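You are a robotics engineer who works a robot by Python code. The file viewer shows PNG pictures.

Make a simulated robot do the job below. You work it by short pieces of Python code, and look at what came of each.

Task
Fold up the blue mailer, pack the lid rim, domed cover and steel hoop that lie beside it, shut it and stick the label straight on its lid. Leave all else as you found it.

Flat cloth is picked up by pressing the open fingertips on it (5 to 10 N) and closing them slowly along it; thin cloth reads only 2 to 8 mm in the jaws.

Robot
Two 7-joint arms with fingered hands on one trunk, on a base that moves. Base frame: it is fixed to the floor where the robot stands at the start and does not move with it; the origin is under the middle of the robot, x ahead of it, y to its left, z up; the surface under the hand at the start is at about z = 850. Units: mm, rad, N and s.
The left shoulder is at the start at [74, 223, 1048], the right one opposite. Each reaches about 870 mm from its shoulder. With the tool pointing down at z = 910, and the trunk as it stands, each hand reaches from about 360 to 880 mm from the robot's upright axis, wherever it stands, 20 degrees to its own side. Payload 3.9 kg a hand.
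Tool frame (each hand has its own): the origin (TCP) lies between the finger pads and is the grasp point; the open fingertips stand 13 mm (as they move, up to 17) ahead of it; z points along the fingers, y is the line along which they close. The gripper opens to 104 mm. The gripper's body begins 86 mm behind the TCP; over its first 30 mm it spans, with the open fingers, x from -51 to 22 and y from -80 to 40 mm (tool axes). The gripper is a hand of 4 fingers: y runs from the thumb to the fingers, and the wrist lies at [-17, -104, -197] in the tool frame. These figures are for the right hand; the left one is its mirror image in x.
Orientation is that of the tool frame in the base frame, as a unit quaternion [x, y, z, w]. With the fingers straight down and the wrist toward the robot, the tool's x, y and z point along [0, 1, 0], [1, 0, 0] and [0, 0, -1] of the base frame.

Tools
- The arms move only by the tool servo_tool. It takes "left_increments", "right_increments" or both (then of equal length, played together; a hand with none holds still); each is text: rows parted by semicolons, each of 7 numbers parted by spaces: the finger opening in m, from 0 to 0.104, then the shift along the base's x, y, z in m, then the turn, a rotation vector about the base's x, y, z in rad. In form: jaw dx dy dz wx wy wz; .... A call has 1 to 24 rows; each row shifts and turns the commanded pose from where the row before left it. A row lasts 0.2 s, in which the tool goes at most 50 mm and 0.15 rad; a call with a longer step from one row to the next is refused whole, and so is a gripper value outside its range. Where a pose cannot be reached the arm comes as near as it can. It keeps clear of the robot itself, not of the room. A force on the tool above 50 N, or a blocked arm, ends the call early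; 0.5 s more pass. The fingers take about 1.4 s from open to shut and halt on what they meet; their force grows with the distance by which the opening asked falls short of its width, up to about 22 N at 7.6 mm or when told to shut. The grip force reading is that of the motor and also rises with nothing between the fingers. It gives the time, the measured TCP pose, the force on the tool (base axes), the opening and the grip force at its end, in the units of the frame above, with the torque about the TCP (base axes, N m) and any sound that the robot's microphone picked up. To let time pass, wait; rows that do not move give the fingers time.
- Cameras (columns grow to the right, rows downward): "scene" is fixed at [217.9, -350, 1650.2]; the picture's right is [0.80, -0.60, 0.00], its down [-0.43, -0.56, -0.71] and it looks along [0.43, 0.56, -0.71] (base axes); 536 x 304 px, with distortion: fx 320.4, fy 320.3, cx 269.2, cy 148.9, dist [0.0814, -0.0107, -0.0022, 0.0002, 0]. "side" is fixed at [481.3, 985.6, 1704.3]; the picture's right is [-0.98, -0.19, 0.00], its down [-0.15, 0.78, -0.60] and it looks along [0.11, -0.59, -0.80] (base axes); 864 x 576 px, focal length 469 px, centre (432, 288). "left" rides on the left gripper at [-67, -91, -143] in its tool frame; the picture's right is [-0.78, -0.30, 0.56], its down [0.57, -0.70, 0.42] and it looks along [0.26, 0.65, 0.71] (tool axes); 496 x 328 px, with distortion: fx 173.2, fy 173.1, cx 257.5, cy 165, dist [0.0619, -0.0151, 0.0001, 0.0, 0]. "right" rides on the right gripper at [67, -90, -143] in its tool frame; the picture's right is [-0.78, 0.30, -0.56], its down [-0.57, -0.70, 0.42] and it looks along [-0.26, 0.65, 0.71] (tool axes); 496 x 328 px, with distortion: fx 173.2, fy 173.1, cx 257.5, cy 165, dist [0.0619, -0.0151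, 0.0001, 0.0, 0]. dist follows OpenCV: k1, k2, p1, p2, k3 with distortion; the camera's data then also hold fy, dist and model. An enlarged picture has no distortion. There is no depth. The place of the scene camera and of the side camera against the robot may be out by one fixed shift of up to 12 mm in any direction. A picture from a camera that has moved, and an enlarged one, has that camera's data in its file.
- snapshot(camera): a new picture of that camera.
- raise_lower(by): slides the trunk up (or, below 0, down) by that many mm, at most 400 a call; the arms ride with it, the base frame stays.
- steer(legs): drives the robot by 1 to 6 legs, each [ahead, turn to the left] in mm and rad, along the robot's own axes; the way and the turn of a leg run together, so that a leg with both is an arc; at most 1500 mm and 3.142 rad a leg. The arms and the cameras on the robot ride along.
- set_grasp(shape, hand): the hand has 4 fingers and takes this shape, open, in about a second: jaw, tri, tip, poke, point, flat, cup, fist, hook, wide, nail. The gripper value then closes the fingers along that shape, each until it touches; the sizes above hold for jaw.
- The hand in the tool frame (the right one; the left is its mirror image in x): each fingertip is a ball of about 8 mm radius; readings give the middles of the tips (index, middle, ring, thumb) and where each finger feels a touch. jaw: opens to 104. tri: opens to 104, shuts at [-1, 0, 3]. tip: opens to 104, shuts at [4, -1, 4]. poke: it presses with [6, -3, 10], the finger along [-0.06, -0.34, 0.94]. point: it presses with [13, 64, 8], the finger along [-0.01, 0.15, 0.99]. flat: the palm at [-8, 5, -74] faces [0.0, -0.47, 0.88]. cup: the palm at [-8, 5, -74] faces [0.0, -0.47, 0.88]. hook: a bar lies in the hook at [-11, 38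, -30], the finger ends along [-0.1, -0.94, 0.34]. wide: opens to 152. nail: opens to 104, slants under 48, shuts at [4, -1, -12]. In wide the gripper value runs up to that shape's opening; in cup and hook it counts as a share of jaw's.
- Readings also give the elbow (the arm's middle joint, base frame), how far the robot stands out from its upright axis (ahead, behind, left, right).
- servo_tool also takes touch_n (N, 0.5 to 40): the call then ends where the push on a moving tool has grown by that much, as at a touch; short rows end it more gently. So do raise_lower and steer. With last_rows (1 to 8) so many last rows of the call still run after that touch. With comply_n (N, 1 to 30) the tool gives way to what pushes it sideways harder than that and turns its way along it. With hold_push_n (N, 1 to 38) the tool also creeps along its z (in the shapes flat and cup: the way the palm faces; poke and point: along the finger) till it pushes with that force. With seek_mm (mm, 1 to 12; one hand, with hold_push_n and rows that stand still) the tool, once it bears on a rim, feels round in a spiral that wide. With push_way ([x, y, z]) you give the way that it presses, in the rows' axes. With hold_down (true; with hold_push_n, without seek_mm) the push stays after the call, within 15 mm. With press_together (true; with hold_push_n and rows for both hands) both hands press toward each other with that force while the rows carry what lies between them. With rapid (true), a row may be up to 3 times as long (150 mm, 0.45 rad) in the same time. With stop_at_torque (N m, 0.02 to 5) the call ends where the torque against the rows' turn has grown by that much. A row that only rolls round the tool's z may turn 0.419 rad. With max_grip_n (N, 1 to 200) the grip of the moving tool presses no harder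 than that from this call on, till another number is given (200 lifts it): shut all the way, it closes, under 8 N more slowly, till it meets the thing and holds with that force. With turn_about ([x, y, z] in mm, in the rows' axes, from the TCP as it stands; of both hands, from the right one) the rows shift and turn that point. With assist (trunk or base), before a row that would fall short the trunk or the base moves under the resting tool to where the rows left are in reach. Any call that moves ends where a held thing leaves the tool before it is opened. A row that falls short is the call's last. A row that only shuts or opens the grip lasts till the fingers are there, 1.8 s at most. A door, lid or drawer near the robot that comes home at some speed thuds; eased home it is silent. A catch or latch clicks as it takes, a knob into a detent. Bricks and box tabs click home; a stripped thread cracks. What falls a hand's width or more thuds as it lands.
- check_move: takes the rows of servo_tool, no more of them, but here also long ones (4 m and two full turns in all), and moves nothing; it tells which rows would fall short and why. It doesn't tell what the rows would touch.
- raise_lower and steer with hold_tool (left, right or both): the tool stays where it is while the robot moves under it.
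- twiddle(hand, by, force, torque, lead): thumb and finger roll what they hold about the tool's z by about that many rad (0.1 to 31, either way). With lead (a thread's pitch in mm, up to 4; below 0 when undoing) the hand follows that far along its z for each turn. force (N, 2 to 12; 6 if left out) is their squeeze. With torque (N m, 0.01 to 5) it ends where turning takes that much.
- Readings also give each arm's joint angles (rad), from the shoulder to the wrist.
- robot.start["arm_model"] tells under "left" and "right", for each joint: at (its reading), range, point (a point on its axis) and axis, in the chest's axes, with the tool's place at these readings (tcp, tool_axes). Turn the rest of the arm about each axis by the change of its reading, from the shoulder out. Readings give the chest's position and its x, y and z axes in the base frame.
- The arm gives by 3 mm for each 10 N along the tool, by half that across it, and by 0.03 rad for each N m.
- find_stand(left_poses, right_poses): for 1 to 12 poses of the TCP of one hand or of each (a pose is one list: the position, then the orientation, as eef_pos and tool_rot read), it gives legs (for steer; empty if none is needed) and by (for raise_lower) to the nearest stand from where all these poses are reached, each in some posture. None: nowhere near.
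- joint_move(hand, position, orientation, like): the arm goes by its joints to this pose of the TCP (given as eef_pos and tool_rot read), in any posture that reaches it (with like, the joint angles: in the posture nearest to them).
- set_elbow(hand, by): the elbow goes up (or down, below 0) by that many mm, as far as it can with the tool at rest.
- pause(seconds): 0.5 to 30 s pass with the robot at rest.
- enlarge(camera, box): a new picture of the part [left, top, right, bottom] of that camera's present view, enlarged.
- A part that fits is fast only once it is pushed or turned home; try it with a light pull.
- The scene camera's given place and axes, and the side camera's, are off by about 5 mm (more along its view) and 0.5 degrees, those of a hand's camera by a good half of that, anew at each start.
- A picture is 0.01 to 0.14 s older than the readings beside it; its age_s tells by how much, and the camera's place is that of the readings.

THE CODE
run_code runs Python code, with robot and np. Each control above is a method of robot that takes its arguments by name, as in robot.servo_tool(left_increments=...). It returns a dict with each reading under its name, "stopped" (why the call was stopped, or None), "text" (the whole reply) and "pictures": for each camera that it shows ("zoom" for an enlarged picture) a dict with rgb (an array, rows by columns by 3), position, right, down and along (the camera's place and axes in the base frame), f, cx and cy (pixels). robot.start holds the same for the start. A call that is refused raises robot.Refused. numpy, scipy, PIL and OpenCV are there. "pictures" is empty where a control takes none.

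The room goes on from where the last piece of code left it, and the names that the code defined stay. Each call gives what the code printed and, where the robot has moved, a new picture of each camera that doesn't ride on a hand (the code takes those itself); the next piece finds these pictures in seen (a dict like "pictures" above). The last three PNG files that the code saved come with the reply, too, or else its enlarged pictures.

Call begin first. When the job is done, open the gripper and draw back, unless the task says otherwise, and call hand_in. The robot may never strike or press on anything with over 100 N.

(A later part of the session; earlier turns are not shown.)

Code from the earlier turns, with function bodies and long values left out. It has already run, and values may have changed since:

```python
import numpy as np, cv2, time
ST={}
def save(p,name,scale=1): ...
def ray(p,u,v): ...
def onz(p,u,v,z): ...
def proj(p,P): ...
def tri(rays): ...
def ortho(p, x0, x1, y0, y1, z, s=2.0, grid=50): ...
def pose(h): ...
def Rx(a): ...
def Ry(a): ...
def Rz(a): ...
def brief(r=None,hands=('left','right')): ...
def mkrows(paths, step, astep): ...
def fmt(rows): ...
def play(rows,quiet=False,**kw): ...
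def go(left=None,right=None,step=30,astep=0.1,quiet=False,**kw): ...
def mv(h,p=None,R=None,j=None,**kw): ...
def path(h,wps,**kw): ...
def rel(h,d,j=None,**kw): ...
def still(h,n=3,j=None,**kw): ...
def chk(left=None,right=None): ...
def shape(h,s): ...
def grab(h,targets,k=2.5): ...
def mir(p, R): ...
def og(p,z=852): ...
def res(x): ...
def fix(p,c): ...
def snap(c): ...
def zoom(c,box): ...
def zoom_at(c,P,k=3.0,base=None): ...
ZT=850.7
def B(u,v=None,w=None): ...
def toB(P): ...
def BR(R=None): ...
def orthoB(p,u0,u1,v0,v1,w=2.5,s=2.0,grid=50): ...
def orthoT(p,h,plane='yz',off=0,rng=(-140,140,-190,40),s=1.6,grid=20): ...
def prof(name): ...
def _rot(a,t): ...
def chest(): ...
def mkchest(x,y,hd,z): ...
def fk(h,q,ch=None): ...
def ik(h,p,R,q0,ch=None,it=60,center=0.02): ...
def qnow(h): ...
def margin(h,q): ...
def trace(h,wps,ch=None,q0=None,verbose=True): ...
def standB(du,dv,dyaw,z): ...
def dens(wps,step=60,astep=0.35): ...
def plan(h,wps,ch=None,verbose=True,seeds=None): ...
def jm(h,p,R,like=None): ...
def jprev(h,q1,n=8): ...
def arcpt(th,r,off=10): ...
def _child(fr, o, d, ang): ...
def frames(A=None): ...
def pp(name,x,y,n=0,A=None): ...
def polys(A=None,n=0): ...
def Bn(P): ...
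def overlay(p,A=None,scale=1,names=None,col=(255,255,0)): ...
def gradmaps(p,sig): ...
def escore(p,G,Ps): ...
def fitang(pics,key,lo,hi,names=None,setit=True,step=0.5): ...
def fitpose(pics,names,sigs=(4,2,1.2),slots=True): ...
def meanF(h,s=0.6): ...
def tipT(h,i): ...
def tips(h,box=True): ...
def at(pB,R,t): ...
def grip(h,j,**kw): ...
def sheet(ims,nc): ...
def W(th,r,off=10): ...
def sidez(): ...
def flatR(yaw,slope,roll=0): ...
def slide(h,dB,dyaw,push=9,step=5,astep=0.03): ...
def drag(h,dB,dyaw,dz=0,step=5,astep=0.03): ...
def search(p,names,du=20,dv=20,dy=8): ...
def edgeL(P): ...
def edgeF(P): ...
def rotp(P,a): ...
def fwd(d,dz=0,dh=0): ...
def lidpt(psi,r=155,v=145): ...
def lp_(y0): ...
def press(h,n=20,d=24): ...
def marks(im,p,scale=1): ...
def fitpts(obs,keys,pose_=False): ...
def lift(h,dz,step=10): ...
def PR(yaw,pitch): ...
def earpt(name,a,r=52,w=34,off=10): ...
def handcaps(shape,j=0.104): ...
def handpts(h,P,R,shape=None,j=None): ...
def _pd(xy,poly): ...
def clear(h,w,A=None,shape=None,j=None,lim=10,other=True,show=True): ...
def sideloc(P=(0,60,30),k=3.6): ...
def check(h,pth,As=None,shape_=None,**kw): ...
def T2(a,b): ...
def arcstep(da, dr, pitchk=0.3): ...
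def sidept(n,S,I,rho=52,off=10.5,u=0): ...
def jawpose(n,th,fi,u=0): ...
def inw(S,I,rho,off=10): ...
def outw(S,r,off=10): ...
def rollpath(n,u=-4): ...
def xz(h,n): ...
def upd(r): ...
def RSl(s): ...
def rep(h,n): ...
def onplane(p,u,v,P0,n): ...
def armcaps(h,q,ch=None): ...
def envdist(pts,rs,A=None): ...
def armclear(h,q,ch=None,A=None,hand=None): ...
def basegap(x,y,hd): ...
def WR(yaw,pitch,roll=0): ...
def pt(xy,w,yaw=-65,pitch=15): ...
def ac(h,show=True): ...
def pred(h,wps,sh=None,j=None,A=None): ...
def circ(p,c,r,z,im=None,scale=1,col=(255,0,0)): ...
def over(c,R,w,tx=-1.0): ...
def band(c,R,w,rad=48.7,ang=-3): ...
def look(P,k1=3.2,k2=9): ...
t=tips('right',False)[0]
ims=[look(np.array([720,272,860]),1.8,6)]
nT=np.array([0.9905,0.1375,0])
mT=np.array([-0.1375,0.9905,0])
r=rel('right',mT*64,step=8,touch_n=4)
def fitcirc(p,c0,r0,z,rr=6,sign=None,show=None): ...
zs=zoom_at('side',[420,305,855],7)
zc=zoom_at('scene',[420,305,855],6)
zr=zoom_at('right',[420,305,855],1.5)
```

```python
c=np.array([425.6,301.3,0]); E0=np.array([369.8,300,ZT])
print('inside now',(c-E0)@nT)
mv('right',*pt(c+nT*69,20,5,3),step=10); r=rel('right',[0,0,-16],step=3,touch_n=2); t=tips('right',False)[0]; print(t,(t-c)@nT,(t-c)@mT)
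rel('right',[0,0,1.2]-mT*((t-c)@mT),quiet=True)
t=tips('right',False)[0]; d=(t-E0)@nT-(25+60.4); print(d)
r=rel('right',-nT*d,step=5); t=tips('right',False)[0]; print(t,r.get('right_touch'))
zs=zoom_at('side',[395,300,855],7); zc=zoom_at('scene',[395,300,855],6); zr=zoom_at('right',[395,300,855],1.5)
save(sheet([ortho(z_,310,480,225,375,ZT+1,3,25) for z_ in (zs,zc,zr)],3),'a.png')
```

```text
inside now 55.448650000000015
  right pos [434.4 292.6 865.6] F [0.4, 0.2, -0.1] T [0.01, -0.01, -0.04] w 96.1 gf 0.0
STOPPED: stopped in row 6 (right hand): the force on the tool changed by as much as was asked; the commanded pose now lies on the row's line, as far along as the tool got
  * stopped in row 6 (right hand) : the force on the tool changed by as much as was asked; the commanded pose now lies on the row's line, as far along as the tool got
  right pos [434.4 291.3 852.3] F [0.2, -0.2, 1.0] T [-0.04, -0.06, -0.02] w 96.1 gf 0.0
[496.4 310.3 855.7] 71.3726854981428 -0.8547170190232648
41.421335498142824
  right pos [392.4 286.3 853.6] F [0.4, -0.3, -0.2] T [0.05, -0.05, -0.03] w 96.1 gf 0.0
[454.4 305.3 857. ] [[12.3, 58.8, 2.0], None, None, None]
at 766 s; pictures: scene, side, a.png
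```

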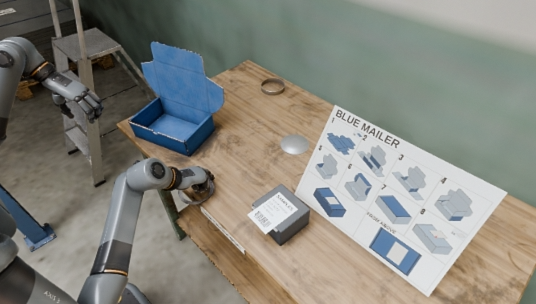

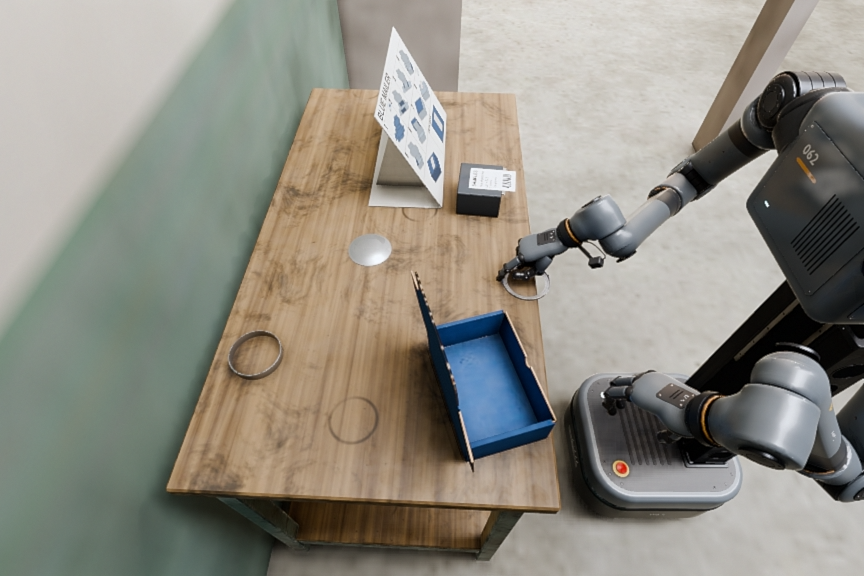

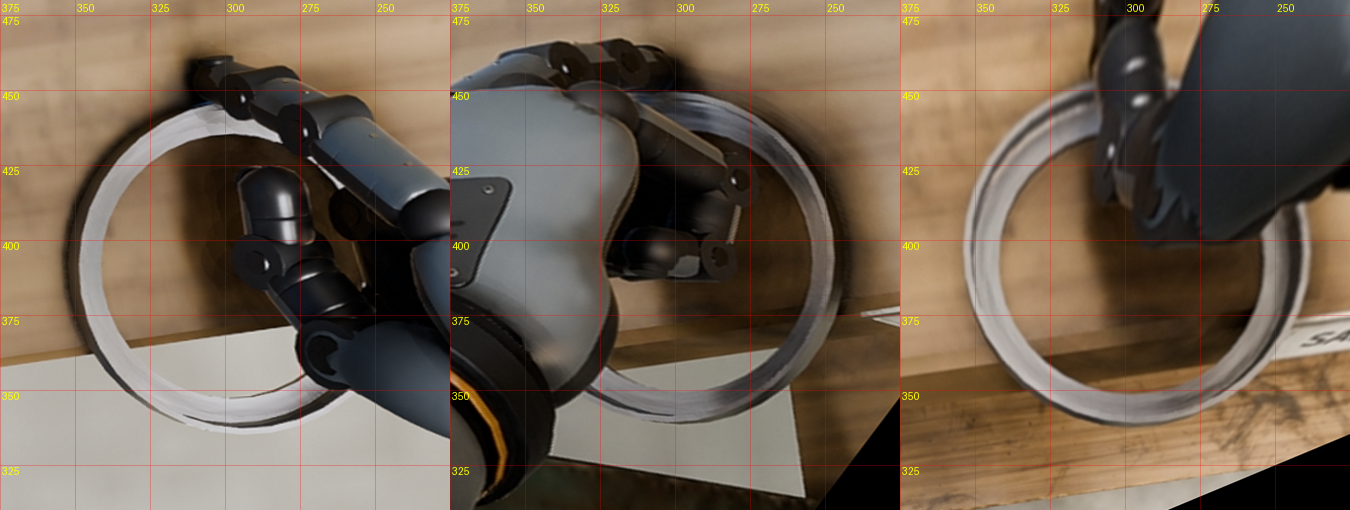

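```python
r=rel('right',-nT*8.5,step=3); t=tips('right',False)[0]; print(t,(t-E0)@nT-61.3)
rel('right',nT*6+[0,0,2],quiet=True); rel('right',[0,0,45],step=15,quiet=True)
mv('right',np.array([350,293,ZT+60]),WR(8,4)); shape('right','tri'); grip('right',0.022); still('right',3); print(ST['right_fingertips']); ac('right')
zs=zoom_at('side',[385,300,855],7); zc=zoom_at('scene',[385,300,855],6); zr=zoom_at('right',[385,300,855],2)
for z_ in (zs,zc,zr): print(fitcirc(z_,(385,297),43,ZT+1.5,7,-1))
save(sheet([ortho(z_,310,460,225,375,ZT+1,3,25) for z_ in (zs,zc,zr)],3),'a.png')
```

```text
right pos [383.6 285.8 853.1] F [0.5, -0.1, 0.4] T [0.0, -0.03, -0.04] w 96.1 gf 0.1
[445.6 304.8 856.5] 14.44768549814286
  right pos [351.  293.1 911.6] F [0.4, -1.0, -0.2] T [0.0, -0.01, 0.01] w 96.1 gf 0.0
  right pos [351.9 293.6 909.9] F [0.6, -0.5, -0.8] T [-0.01, -0.04, -0.02] w 22.0 gf 0.1
[[8.1, 18.2, 3.8], [-11.1, 19.0, 3.6], [-30.2, -8.0, -53.8], [0.6, -18.6, 2.9]]
   right q [-0.01, 0.49, -0.7, 2.28, -0.18, -1.47, 0.88] elbow [28.6, 10.3, 977.2] {'card': 395, 'strut': 476, 'disp': 227, 'wall': 788, 'table': 189, 'box': 231, 'h_card': 299, 'h_strut': 391, 'h_wall': 695}
(array([382.6, 297. ]), 43.7, 49)
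(array([384.4, 296.4]), 43.4, 40)
(array([385.4, 296. ]), 43.6, 46)
at 773 s; pictures: scene, side, a.png
```

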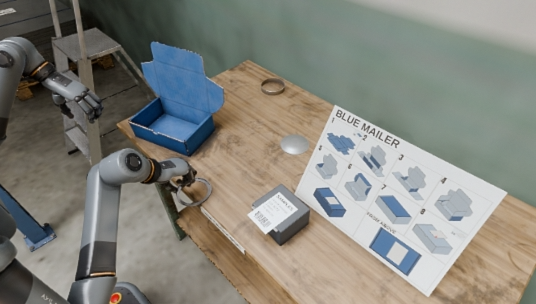

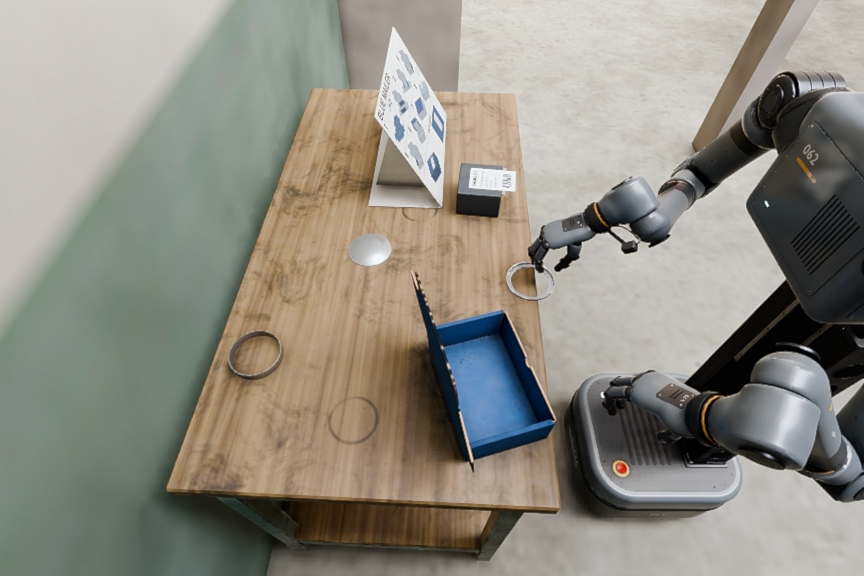

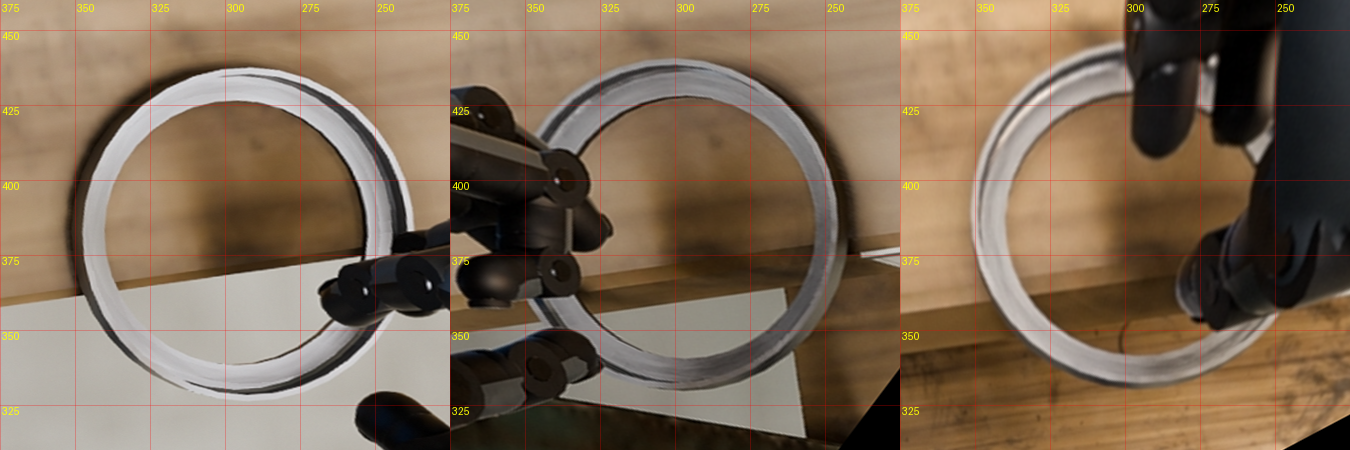

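```python
c=np.array([384.3,296.3,0]); R=WR(8,4)
def rp(w): return np.array([*(c-nT*51.1)[:2],ZT+w])-R.apply([-1,0,0]),R
mv('right',*rp(32),j=0.026); mv('right',*rp(20),step=5); t=tips('right',False); print((t-c)@nT,(t-c)@mT,t[:,2]-ZT)
e=rp(20)[0]-pose('right')[0]; print(e)
zs=zoom_at('side',[350,295,865],9); zc=zoom_at('scene',[350,295,865],7); zr=zoom_at('right',[350,295,855],3)
save(zr,'a.png',2); save(np.hstack([cv2.resize(zs['rgb'],(648,432)),cv2.resize(zc['rgb'],(762,432))]),'b.png')
```

```text
right pos [332.8 289.3 883.1] F [0.7, -0.9, 0.1] T [0.02, -0.02, -0.01] w 25.1 gf 0.0
  right pos [332.7 289.9 870.2] F [0.1, -0.2, 0.2] T [-0.01, -0.01, -0.03] w 25.4 gf 0.1
[-30.9 -30.6 -63.6 -72.9] [ 10.1 -10.7 -29.4   0.9] [16.9 17.3 72.7 14.9]
[0.8 0.4 0.5]
at 775 s; pictures: scene, side, a.png, b.png
```

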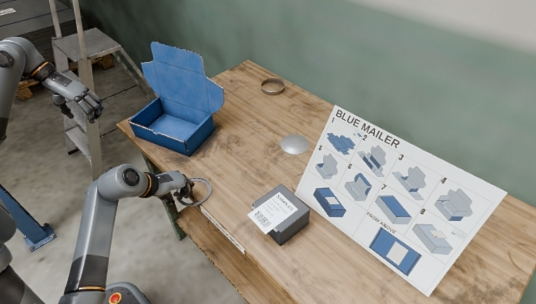

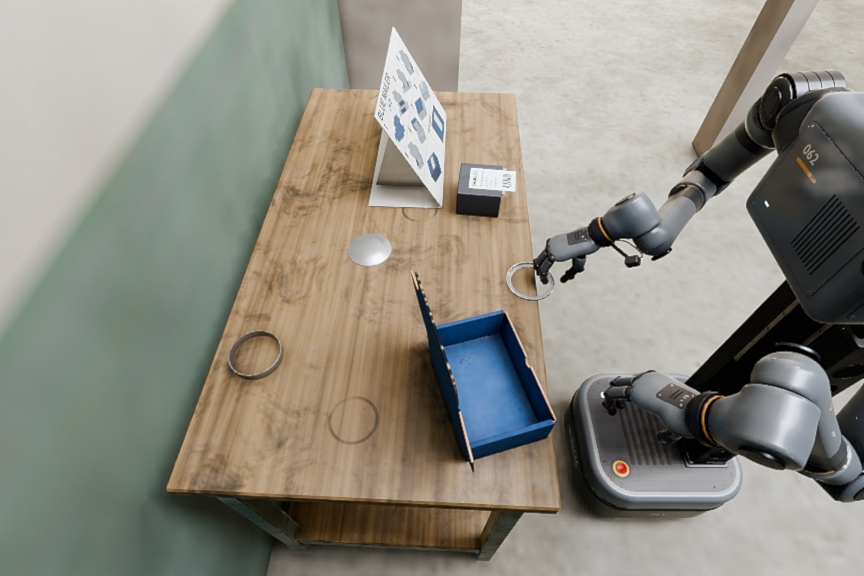

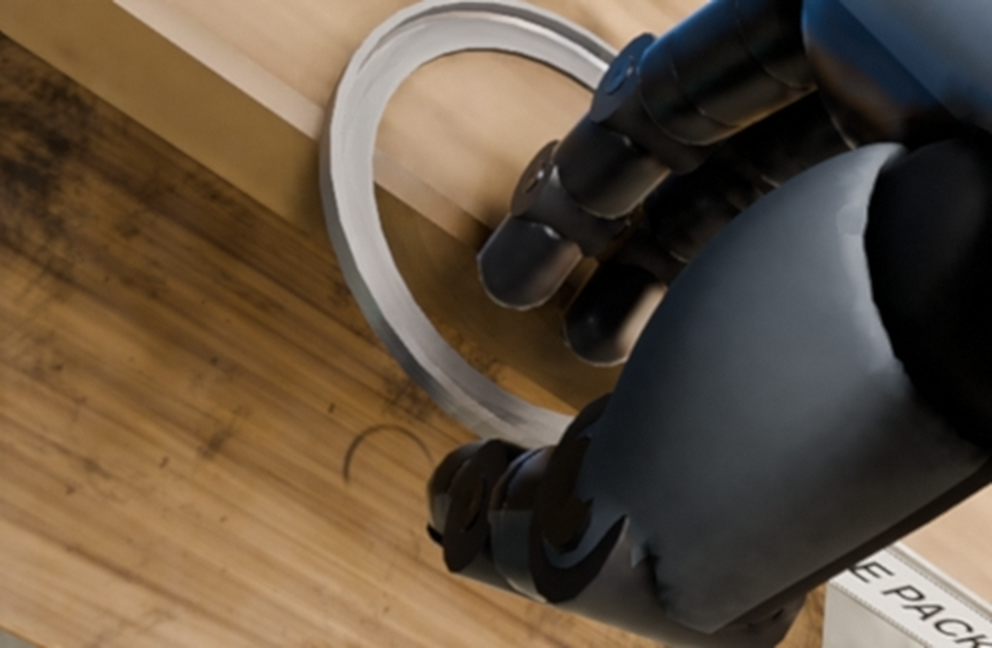

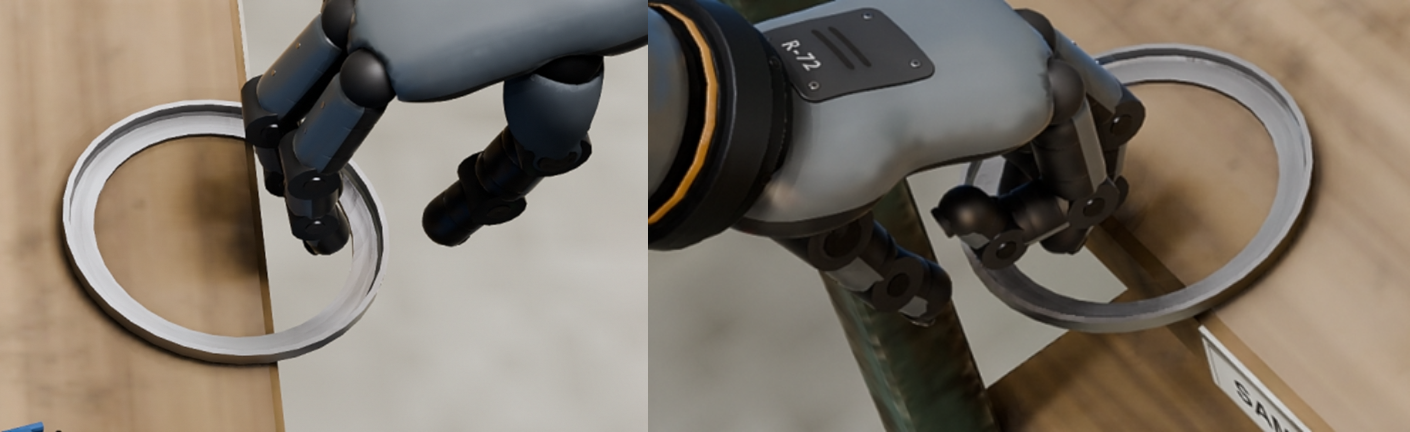

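```python
r=rel('right',nT*1.2+[0,0,-18],step=3,touch_n=2.5); t=tips('right',False); print((t-c)@nT,(t-c)@mT,t[:,2]-ZT,r.get('right_touch'))
ims=[look(np.array([365,295,860]),2.2,9)]
if not r.get('stopped'):
    r=play({'right':[[0,0,0,0,0,0,0]]*3},max_grip_n=10); print(r.get('right_touch'),ST['right_fingertips'])
    ims.append(look(np.array([365,295,860]),2.2,9))
save(np.vstack(ims),'a.png')
```

```text
right pos [333.9 290.5 853.3] F [0.5, -0.1, -0.1] T [0.02, 0.0, -0.01] w 25.4 gf 0.0
[-29.6 -29.3 -62.3 -71.7] [ 10.5 -10.3 -29.    1.3] [-0.   0.4 55.8 -2. ] None
  right pos [333.9 290.9 853.4] F [0.3, -0.4, -1.0] T [0.01, -0.02, -0.01] w 5.0 gf 2.3
[None, [-12.4, 7.6, -5.0], None, None] [[8.3, 11.2, 4.0], [-11.1, 6.7, 3.8], [-29.5, -7.6, -55.7], [-0.1, -11.5, 2.1]]
at 779 s; pictures: scene, side, a.png
```

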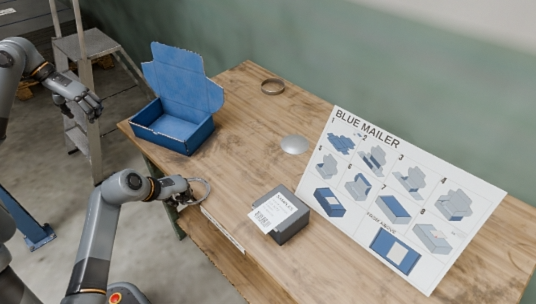

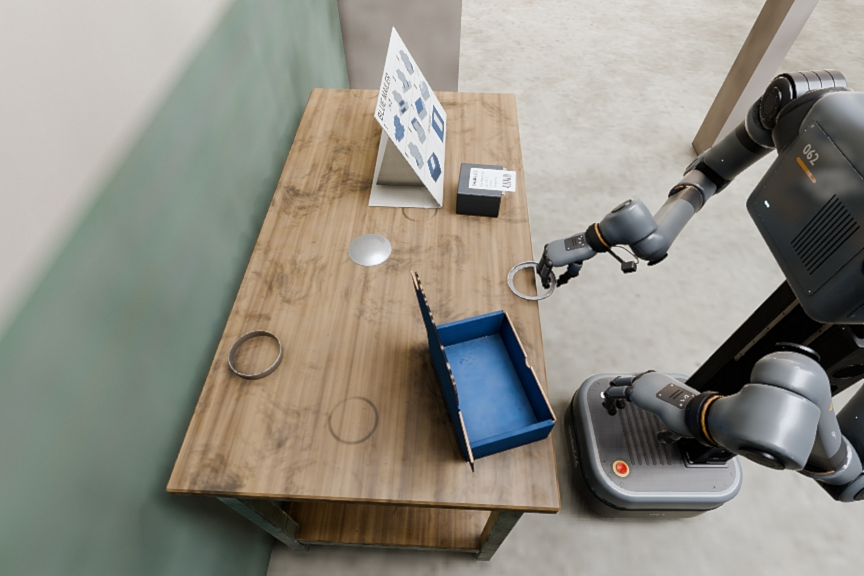

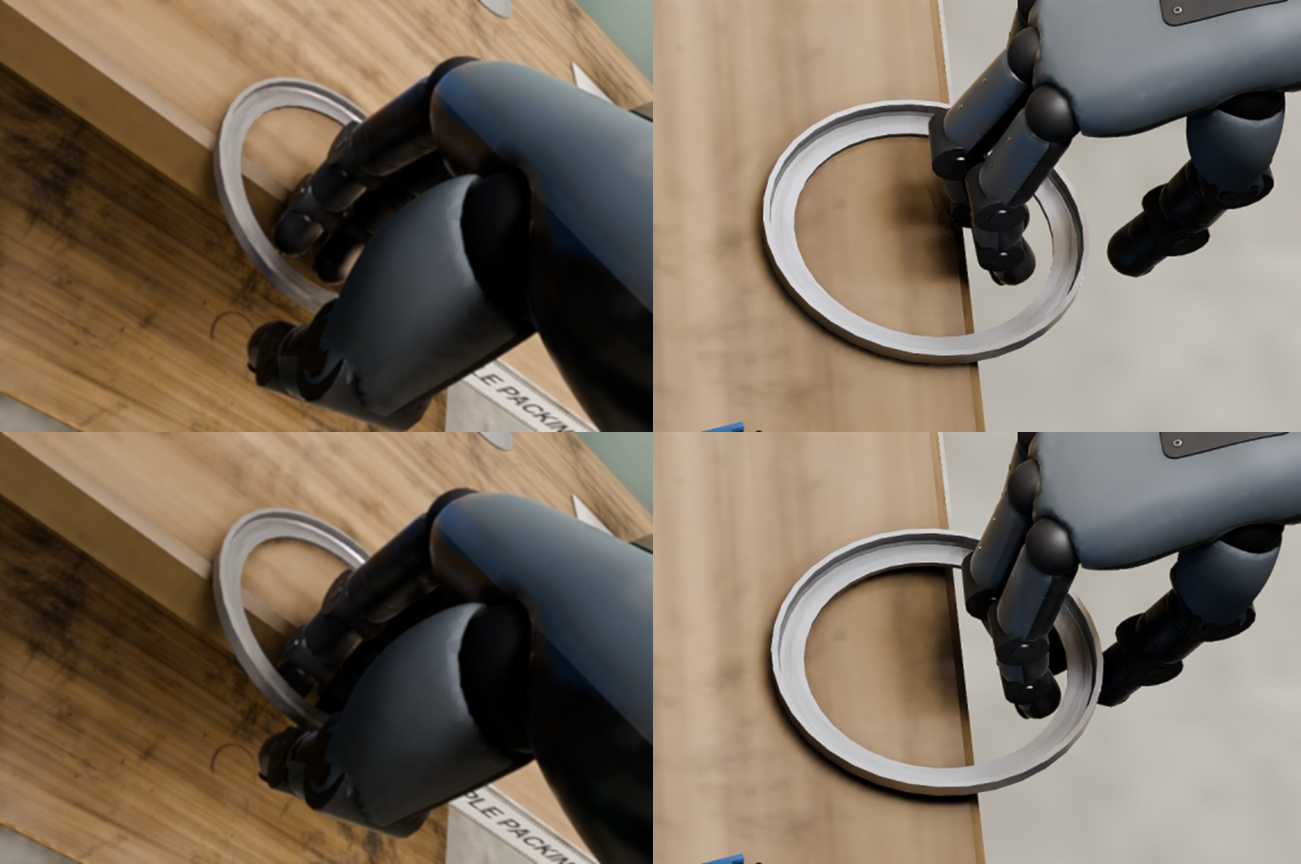

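```python
r=still('right',4,j=0,max_grip_n=12); print(r.get('right_touch'),ST['right_fingertips'])
ims=[look(np.array([365,295,860]),2.2,9)]
r=rel('right',[0,0,16],step=5,quiet=True); r=rel('right',nT*30+[0,0,8],step=6); print(r.get('right_touch'),ST['right_fingertips'])
ims.append(look(pose('right')[0]+[30,0,-10],2.2,9))
save(np.vstack(ims),'a.png')
```

```text
right pos [333.9 290.9 853.5] F [0.2, -0.1, -0.3] T [-0.01, -0.01, 0.0] w 0.8 gf 12.5
None [[6.9, 6.5, 3.7], [-10.4, 3.1, 2.4], [-29.6, -6.9, -59.5], [0.0, -3.5, 1.3]]
  right pos [363.  295.6 877.1] F [0.4, -0.1, -1.1] T [-0.06, 0.0, -0.02] w 0.6 gf 5.4
None [[7.2, 6.7, 2.5], [-11.2, 3.4, 2.9], [-29.9, -5.3, -63.7], [1.2, -4.5, 1.9]]
at 783 s; pictures: scene, side, a.png
```

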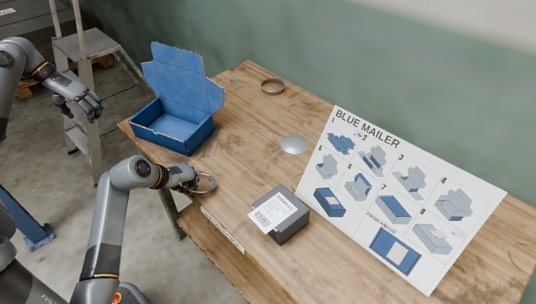

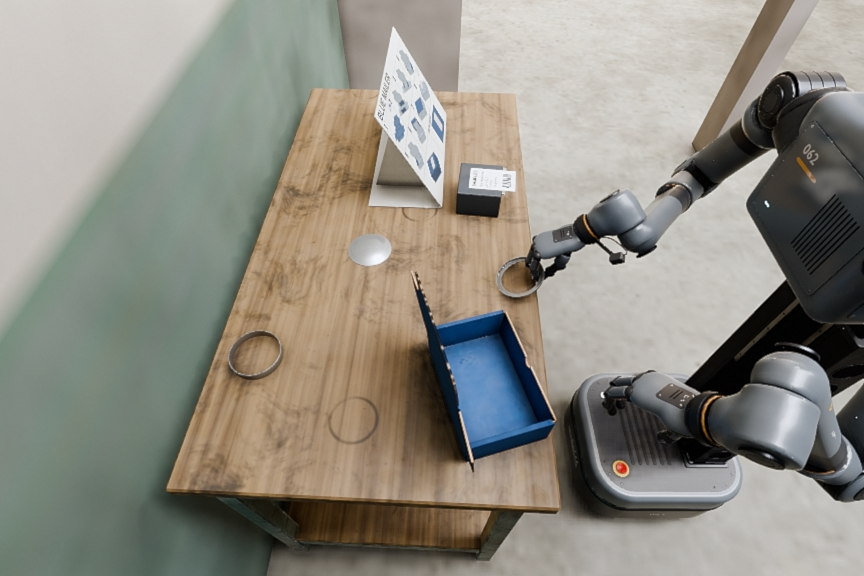

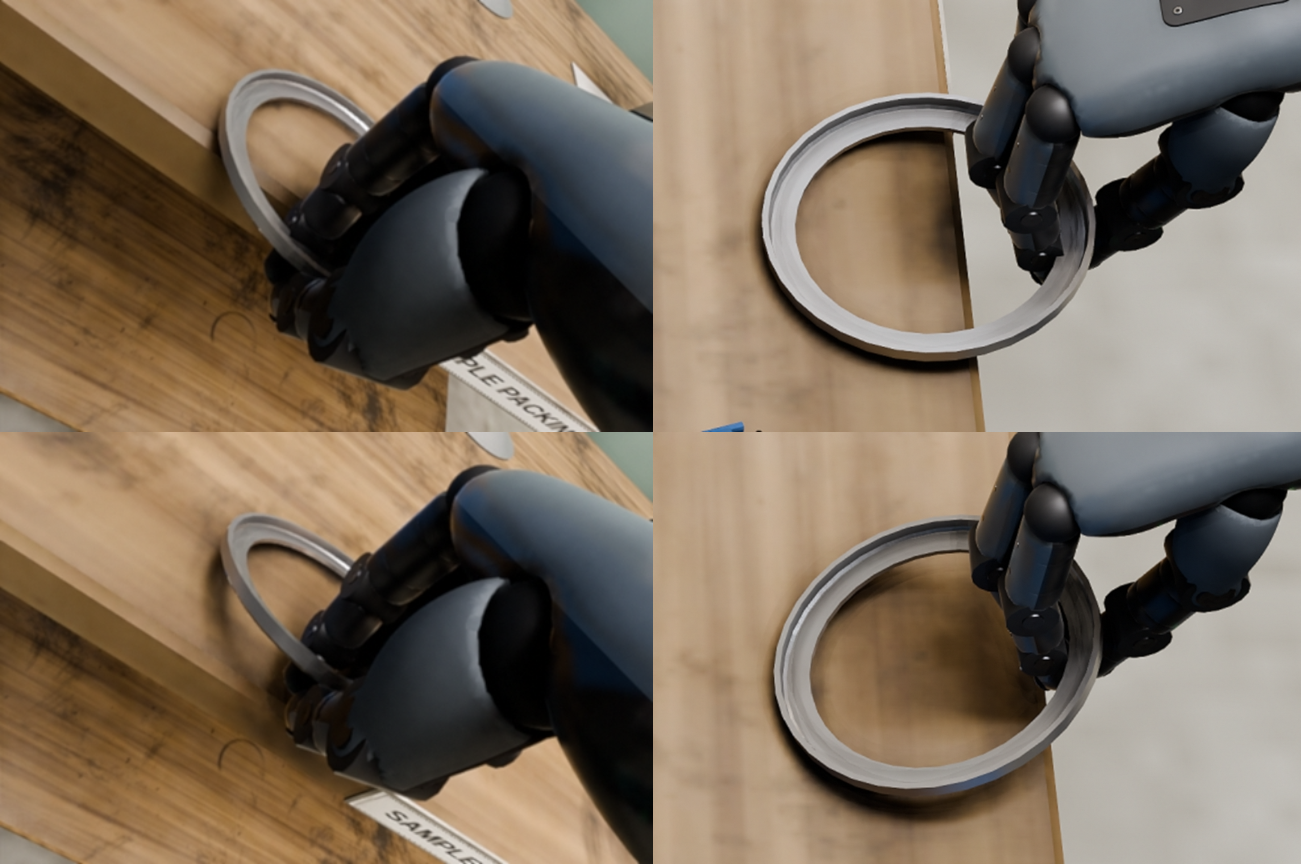

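```python
R=pose('right')[1]
r=path('right',[(np.array([385,298,ZT+58]),R),(np.array([415,302,ZT+82]),R)],step=7); print(r.get('right_touch'),ST['right_fingertips'])
ims=[look(pose('right')[0]+[20,0,-30],1.8,7)]
r=path('right',[(np.array([440,306,ZT+100]),R),(np.array([448,307,ZT+122]),R)],step=6); print(r.get('right_touch'),ST['right_fingertips'])
ims.append(look(pose('right')[0]+[10,0,-40],1.8,7))
save(np.vstack(ims),'a.png'); save(zoom_at('scene',pose('right')[0]+[0,0,-30],5),'b.png',2); ac('right')
```

```text
STOPPED: stopped in row 8 (right hand): the held thing left the tool; the commanded pose is now the measured one
  * stopped in row 8 (right hand) : the held thing left the tool; the commanded pose is now the measured one
  right pos [387.2 297.2 909.6] F [0.2, -0.3, -0.9] T [-0.01, -0.02, 0.02] w 0.0 gf 7.2
None [[7.3, 6.1, 3.9], [-11.2, 3.4, 2.9], [-29.9, -5.3, -63.7], [0.5, -5.3, 1.5]]
  right pos [448.6 306.2 973.7] F [0.1, 0.1, -1.3] T [0.01, 0.0, 0.0] w 0.0 gf 12.0
[[7.0, 6.7, -15.4], None, None, None] [[7.4, 4.4, 2.0], [-10.3, 2.4, 2.8], [-30.1, -5.3, -64.2], [1.1, -2.2, 1.4]]
   right q [0.32, 0.42, -0.54, 2.09, 0.05, -1.57, 0.77] elbow [124.5, 51.3, 995.1] {'card': 348, 'strut': 431, 'disp': 223, 'wall': 690, 'table': 217, 'box': 219, 'h_card': 260, 'h_strut': 351, 'h_wall': 605}
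at 789 s; pictures: scene, side, a.png, b.png
```

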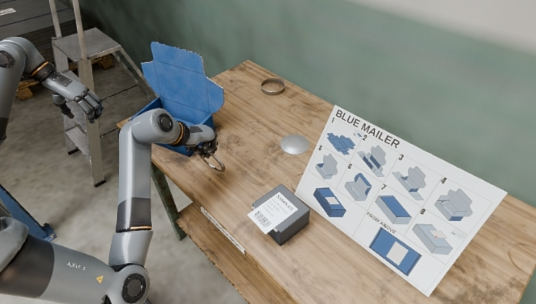

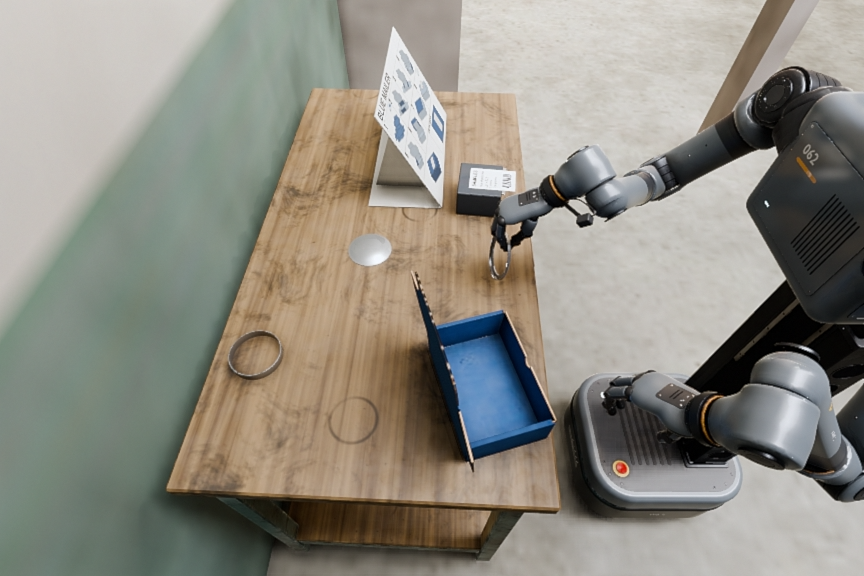

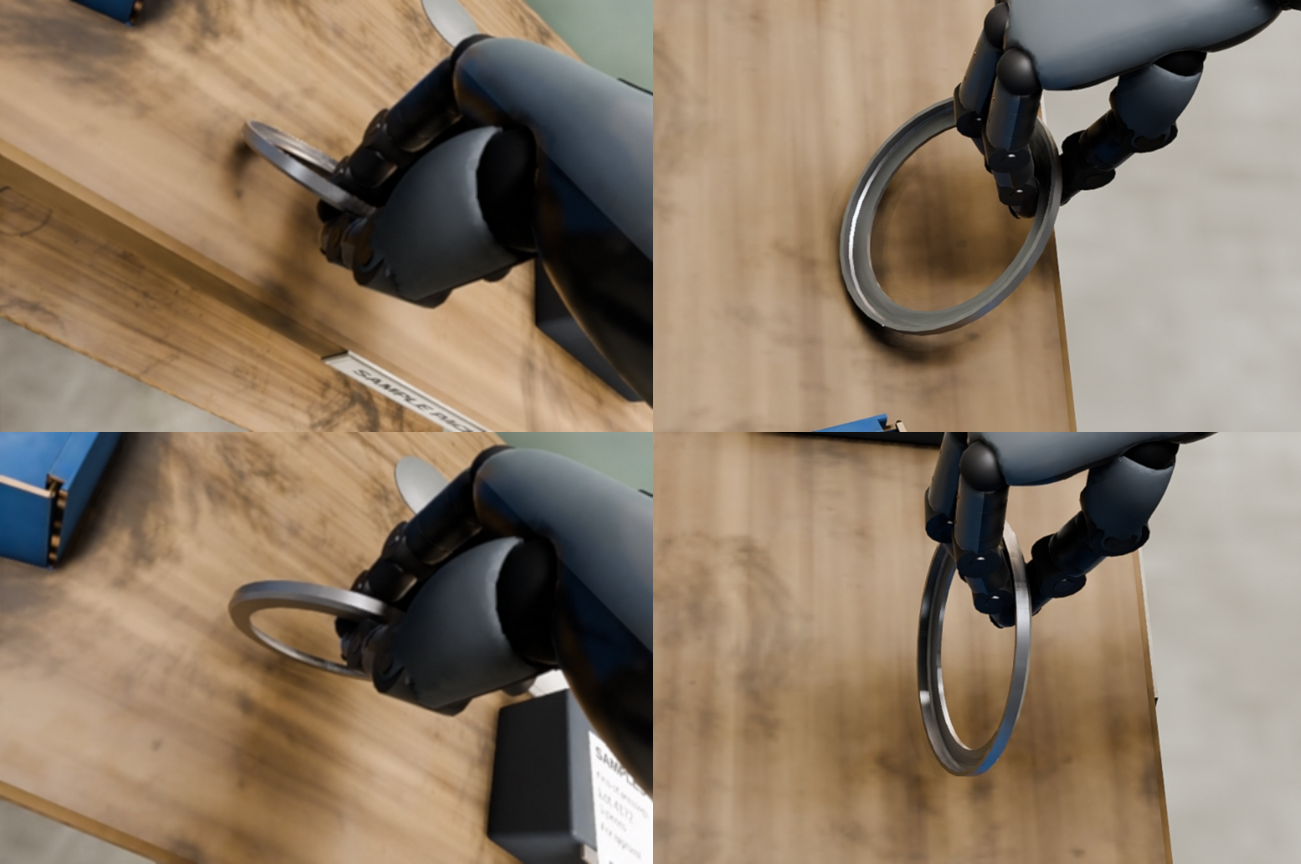

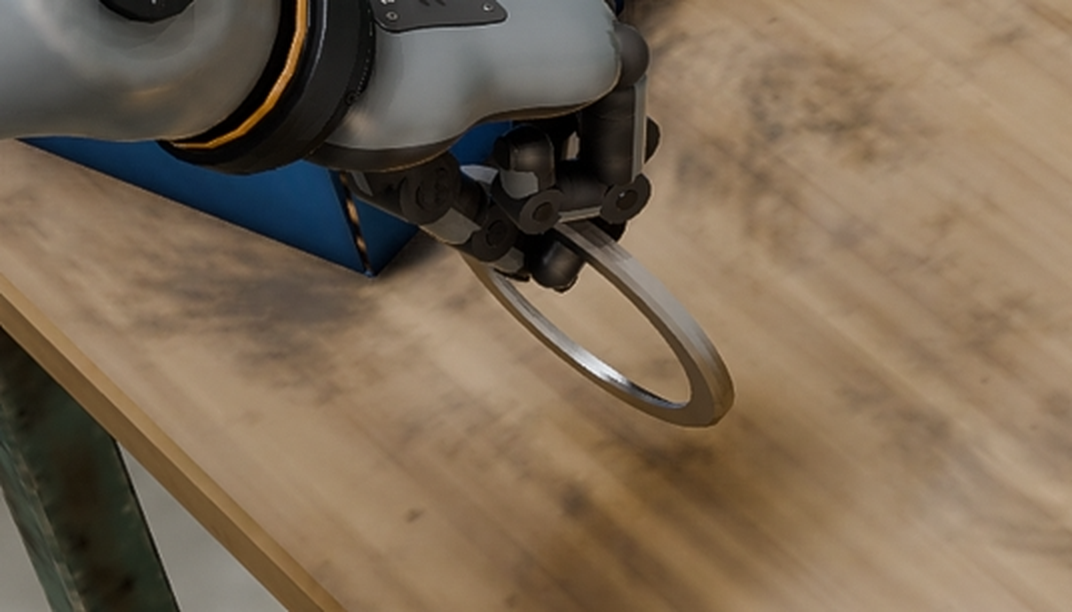

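```python
Y=68; d=np.array([np.cos(np.radians(Y)),np.sin(np.radians(Y)),0]); C0=np.array([12,52,0.])
wps=[(np.array([450,320,ZT+205]),WR(30,4)),(B(-10,-60,205),PR(50,4)),(B(5,35,200),PR(Y,4)),(B(C0+[0,0,100]),PR(Y,4))]
for a in (75,60,45,30,15,6):
    wps.append((B(C0-d*100*np.cos(np.radians(a))+[0,0,100*np.sin(np.radians(a))+2]),PR(Y,4)))
pred('right',wps)
for w in wps: clear('right',w,lim=20)
print(chk(right=wps)[:400])
```

```text
0 [0.5, 0.59, -0.43, 2.17, 0.53, -1.58, 0.53] {'card': 363, 'strut': 443, 'disp': 216, 'wall': 674, 'table': 242, 'box': 287, 'h_card': 298, 'h_strut': 389, 'h_wall': 600}
  0 [1.08, 0.44, -0.77, 1.52, 1.17, -1.2, -0.09] {'card': 374, 'strut': 448, 'disp': 216, 'wall': 565, 'table': 253, 'box': 135, 'h_card': 388, 'h_strut': 486, 'h_wall': 544}
  0 [1.3, 0.2, -0.86, 1.14, 1.42, -1.16, -0.45] {'card': 414, 'strut': 495, 'disp': 268, 'wall': 553, 'table': 285, 'box': 92, 'h_card': 445, 'h_strut': 546, 'h_wall': 551}
  0 [1.24, 0.08, -0.97, 0.94, 1.44, -1.0, -0.59] {'card': 414, 'strut': 499, 'disp': 270, 'wall': 552, 'table': 205, 'box': 65, 'h_card': 435, 'h_strut': 529, 'h_wall': 550}
  0 [1.19, 0.18, -0.98, 1.07, 1.43, -1.01, -0.56] {'card': 394, 'strut': 477, 'disp': 246, 'wall': 553, 'table': 204, 'box': 74, 'h_card': 412, 'h_strut': 507, 'h_wall': 551}
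  0 [1.14, 0.25, -0.99, 1.16, 1.43, -1.0, -0.56] {'card': 378, 'strut': 459, 'disp': 230, 'wall': 555, 'table': 194, 'box': 82, 'h_card': 390, 'h_strut': 484, 'h_wall': 553}
  0 [1.09, 0.3, -0.99, 1.21, 1.43, -0.99, -0.58] {'card': 366, 'strut': 446, 'disp': 219, 'wall': 556, 'table': 178, 'box': 87, 'h_card': 369, 'h_strut': 463, 'h_wall': 554}
  0 [1.05, 0.32, -0.99, 1.22, 1.43, -0.98, -0.61] {'card': 356, 'strut': 436, 'disp': 209, 'wall': 557, 'table': 157, 'box': 80, 'h_card': 350, 'h_strut': 445, 'h_wall': 555}
  0 [1.01, 0.32, -1.0, 1.2, 1.43, -0.95, -0.66] {'card': 342, 'strut': 430, 'disp': 198, 'wall': 558, 'table': 133, 'box': 55, 'h_card': 336, 'h_strut': 430, 'h_wall': 555}
  0 [0.99, 0.31, -1.0, 1.17, 1.42, -0.94, -0.69] {'card': 336, 'strut': 429, 'disp': 194, 'wall': 558, 'table': 118, 'box': 40, 'h_card': 330, 'h_strut': 424, 'h_wall': 555}
     clear
     clear
     clear
     clear
     clear
     clear
     clear
     clear
     base/thumb_tip:13 base/middle_tip:13 base/index_tip:13 table/thumb_tip:16 table/middle_tip:16 table/index_tip:16
     base/thumb_tip:-2 base/middle_tip:-2 base/index_tip:-2 table/thumb_tip:0 table/middle_tip:1 table/index_tip:1 base/middle:8 table/middle:10 base/index:11 table/index:14 base/thumb:16 table/thumb:19
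every row is in reach
right fingertips at the last pose, as now bent (base frame): [[445.0, 540.0, 861.0], [463.0, 540.0, 859.0], [483.0, 530.0, 927.0], [451.0, 535.0, 861.0]]
at 789 s; pictures: scene, side
```

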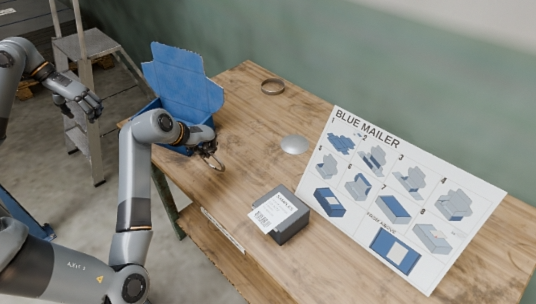

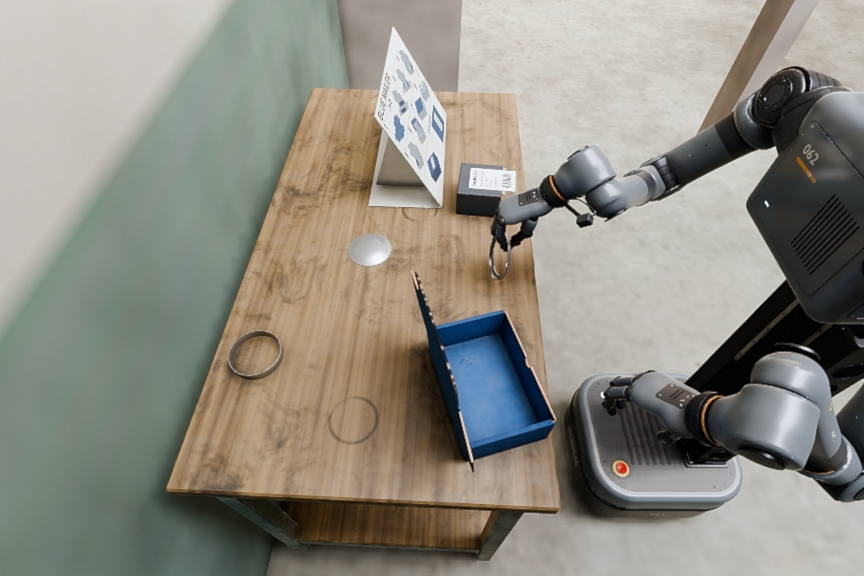

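```python
def spath(h,wps,**kw):
    "path that goes on after the 'left the tool' notice (loose things in the finger loop)"
    for w in wps:
        for k in range(6):
            r=mv(h,*w,quiet=True,**kw); s=r.get('stopped')
            for key in r:
                if key=='heard' or 'reach' in key: print('  *',key,r[key])
            if not s: break
            if 'left the tool' not in s: print('STOP',s); return r
            print('   (left-the-tool notice)')
    brief(r,[h]); return r
spath('right',wps[:3],step=14,astep=0.05); ac('right')
ims=[look(pose('right')[0]+[0,0,-40],1.5,5)]
spath('right',[(B(C0+[0,0,100]),PR(Y,4))],step=12); ac('right')
ims.append(look(pose('right')[0]+[0,0,-40],1.5,5))
save(np.vstack(ims),'a.png')
```

```text
right pos [ 448.3  618.3 1049.9] F [0.1, 0.0, -0.7] T [-0.02, -0.02, 0.0] w 0.0 gf 12.5
   right q [1.24, 0.12, -0.73, 1.11, 1.28, -1.25, -0.49] elbow [266.2, 225.4, 1172.1] {'card': 420, 'strut': 499, 'disp': 271, 'wall': 550, 'table': 276, 'box': 89, 'h_card': 446, 'h_strut': 547, 'h_wall': 548}
  right pos [444.3 635.4 952.7] F [0.1, -0.5, -0.5] T [0.0, -0.03, -0.02] w 0.0 gf 12.1
   right q [1.16, 0.01, -0.79, 0.93, 1.24, -1.09, -0.62] elbow [245.4, 250.7, 1140.6] {'card': 419, 'strut': 505, 'disp': 273, 'wall': 552, 'table': 208, 'box': 65, 'h_card': 436, 'h_strut': 531, 'h_wall': 551}
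at 799 s; pictures: scene, side, a.png
```

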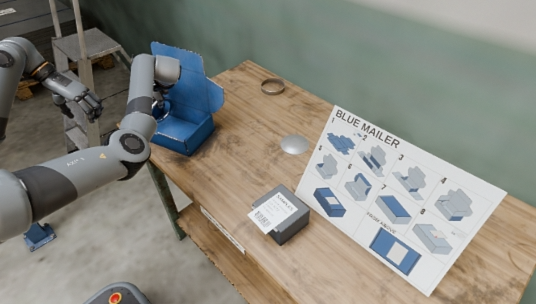

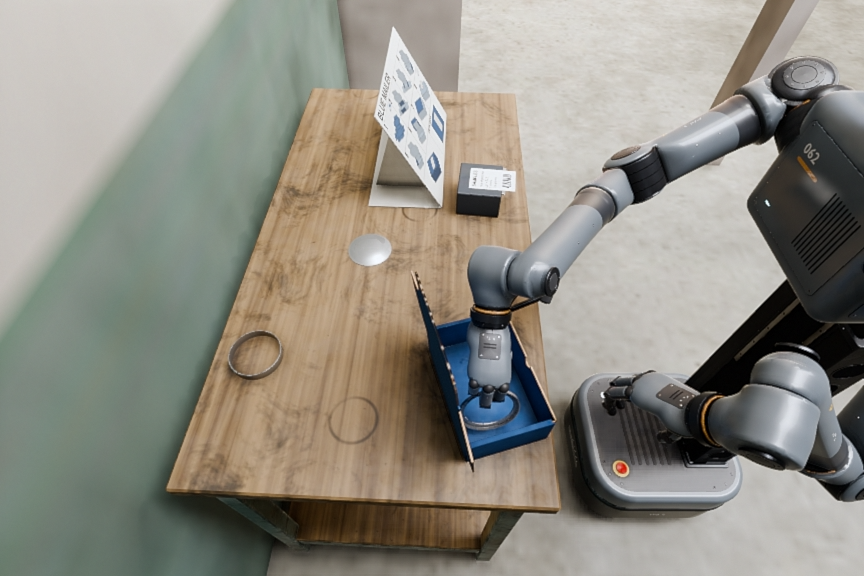

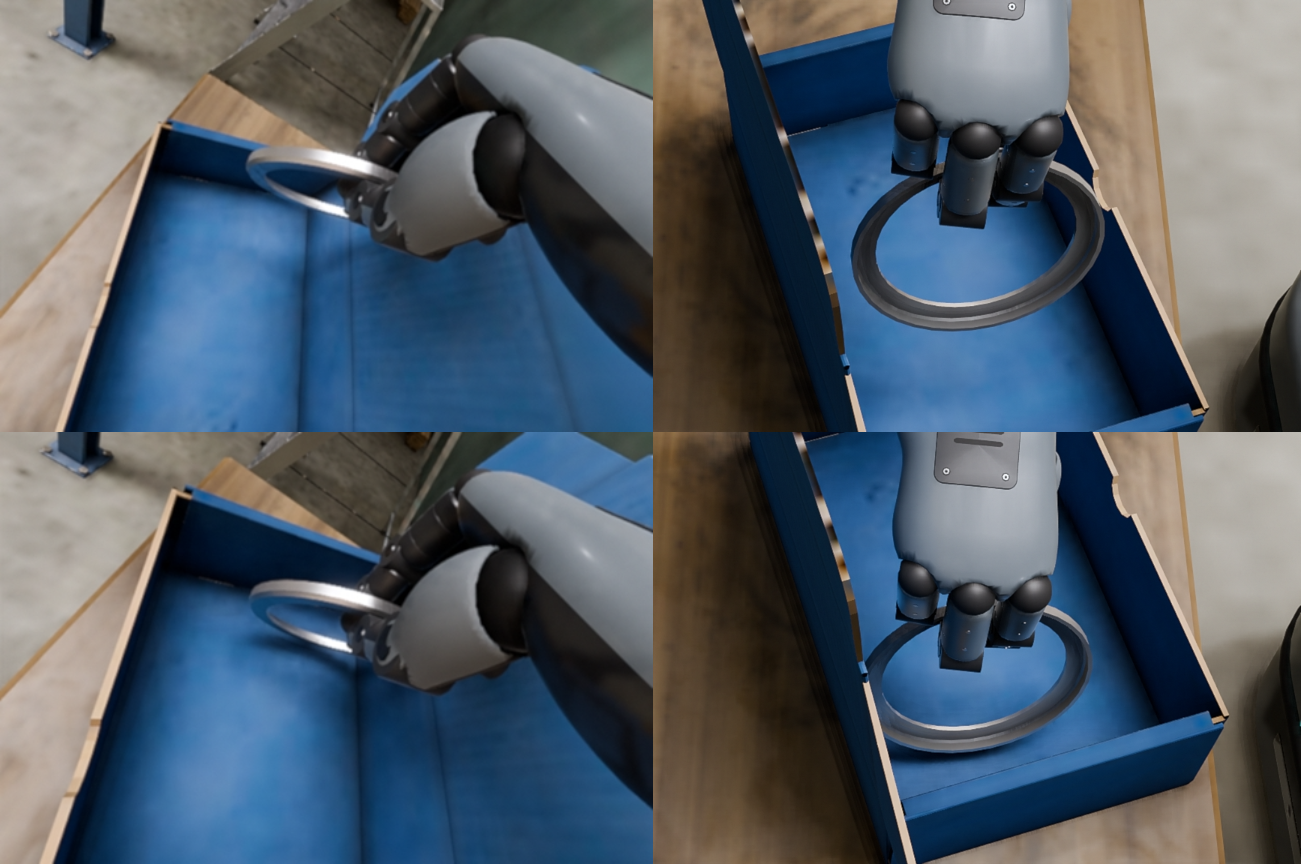

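```python
def arcw(a): return (B(C0-d*(97*np.cos(np.radians(a))+2)+[0,0,3+97*np.sin(np.radians(a))-13]),PR(Y,4))
spath('right',[arcw(90),arcw(78),arcw(64),arcw(50)],step=6)
ims=[look(B(0,10,30),1.5,5)]
spath('right',[arcw(38),arcw(26),arcw(18)],step=6); print(toB(pose('right')[0])); ac('right')
ims.append(look(B(0,10,10),1.5,5))
save(np.vstack(ims),'a.png')
```

```text
right pos [450.1 571.1 913.2] F [0.2, 0.2, -0.4] T [0.01, 0.02, -0.01] w 0.0 gf 5.5
  right pos [455.  541.8 868.5] F [-0.4, -0.1, 0.4] T [0.01, -0.01, -0.01] w 0.0 gf 6.9
[-21.4 -36.4  17.8]
   right q [0.91, 0.22, -0.82, 1.16, 1.25, -1.06, -0.72] elbow [240.8, 167.9, 1085.8] {'card': 341, 'strut': 435, 'disp': 198, 'wall': 557, 'table': 124, 'box': 46, 'h_card': 335, 'h_strut': 429, 'h_wall': 553}
at 807 s; pictures: scene, side, a.png
```

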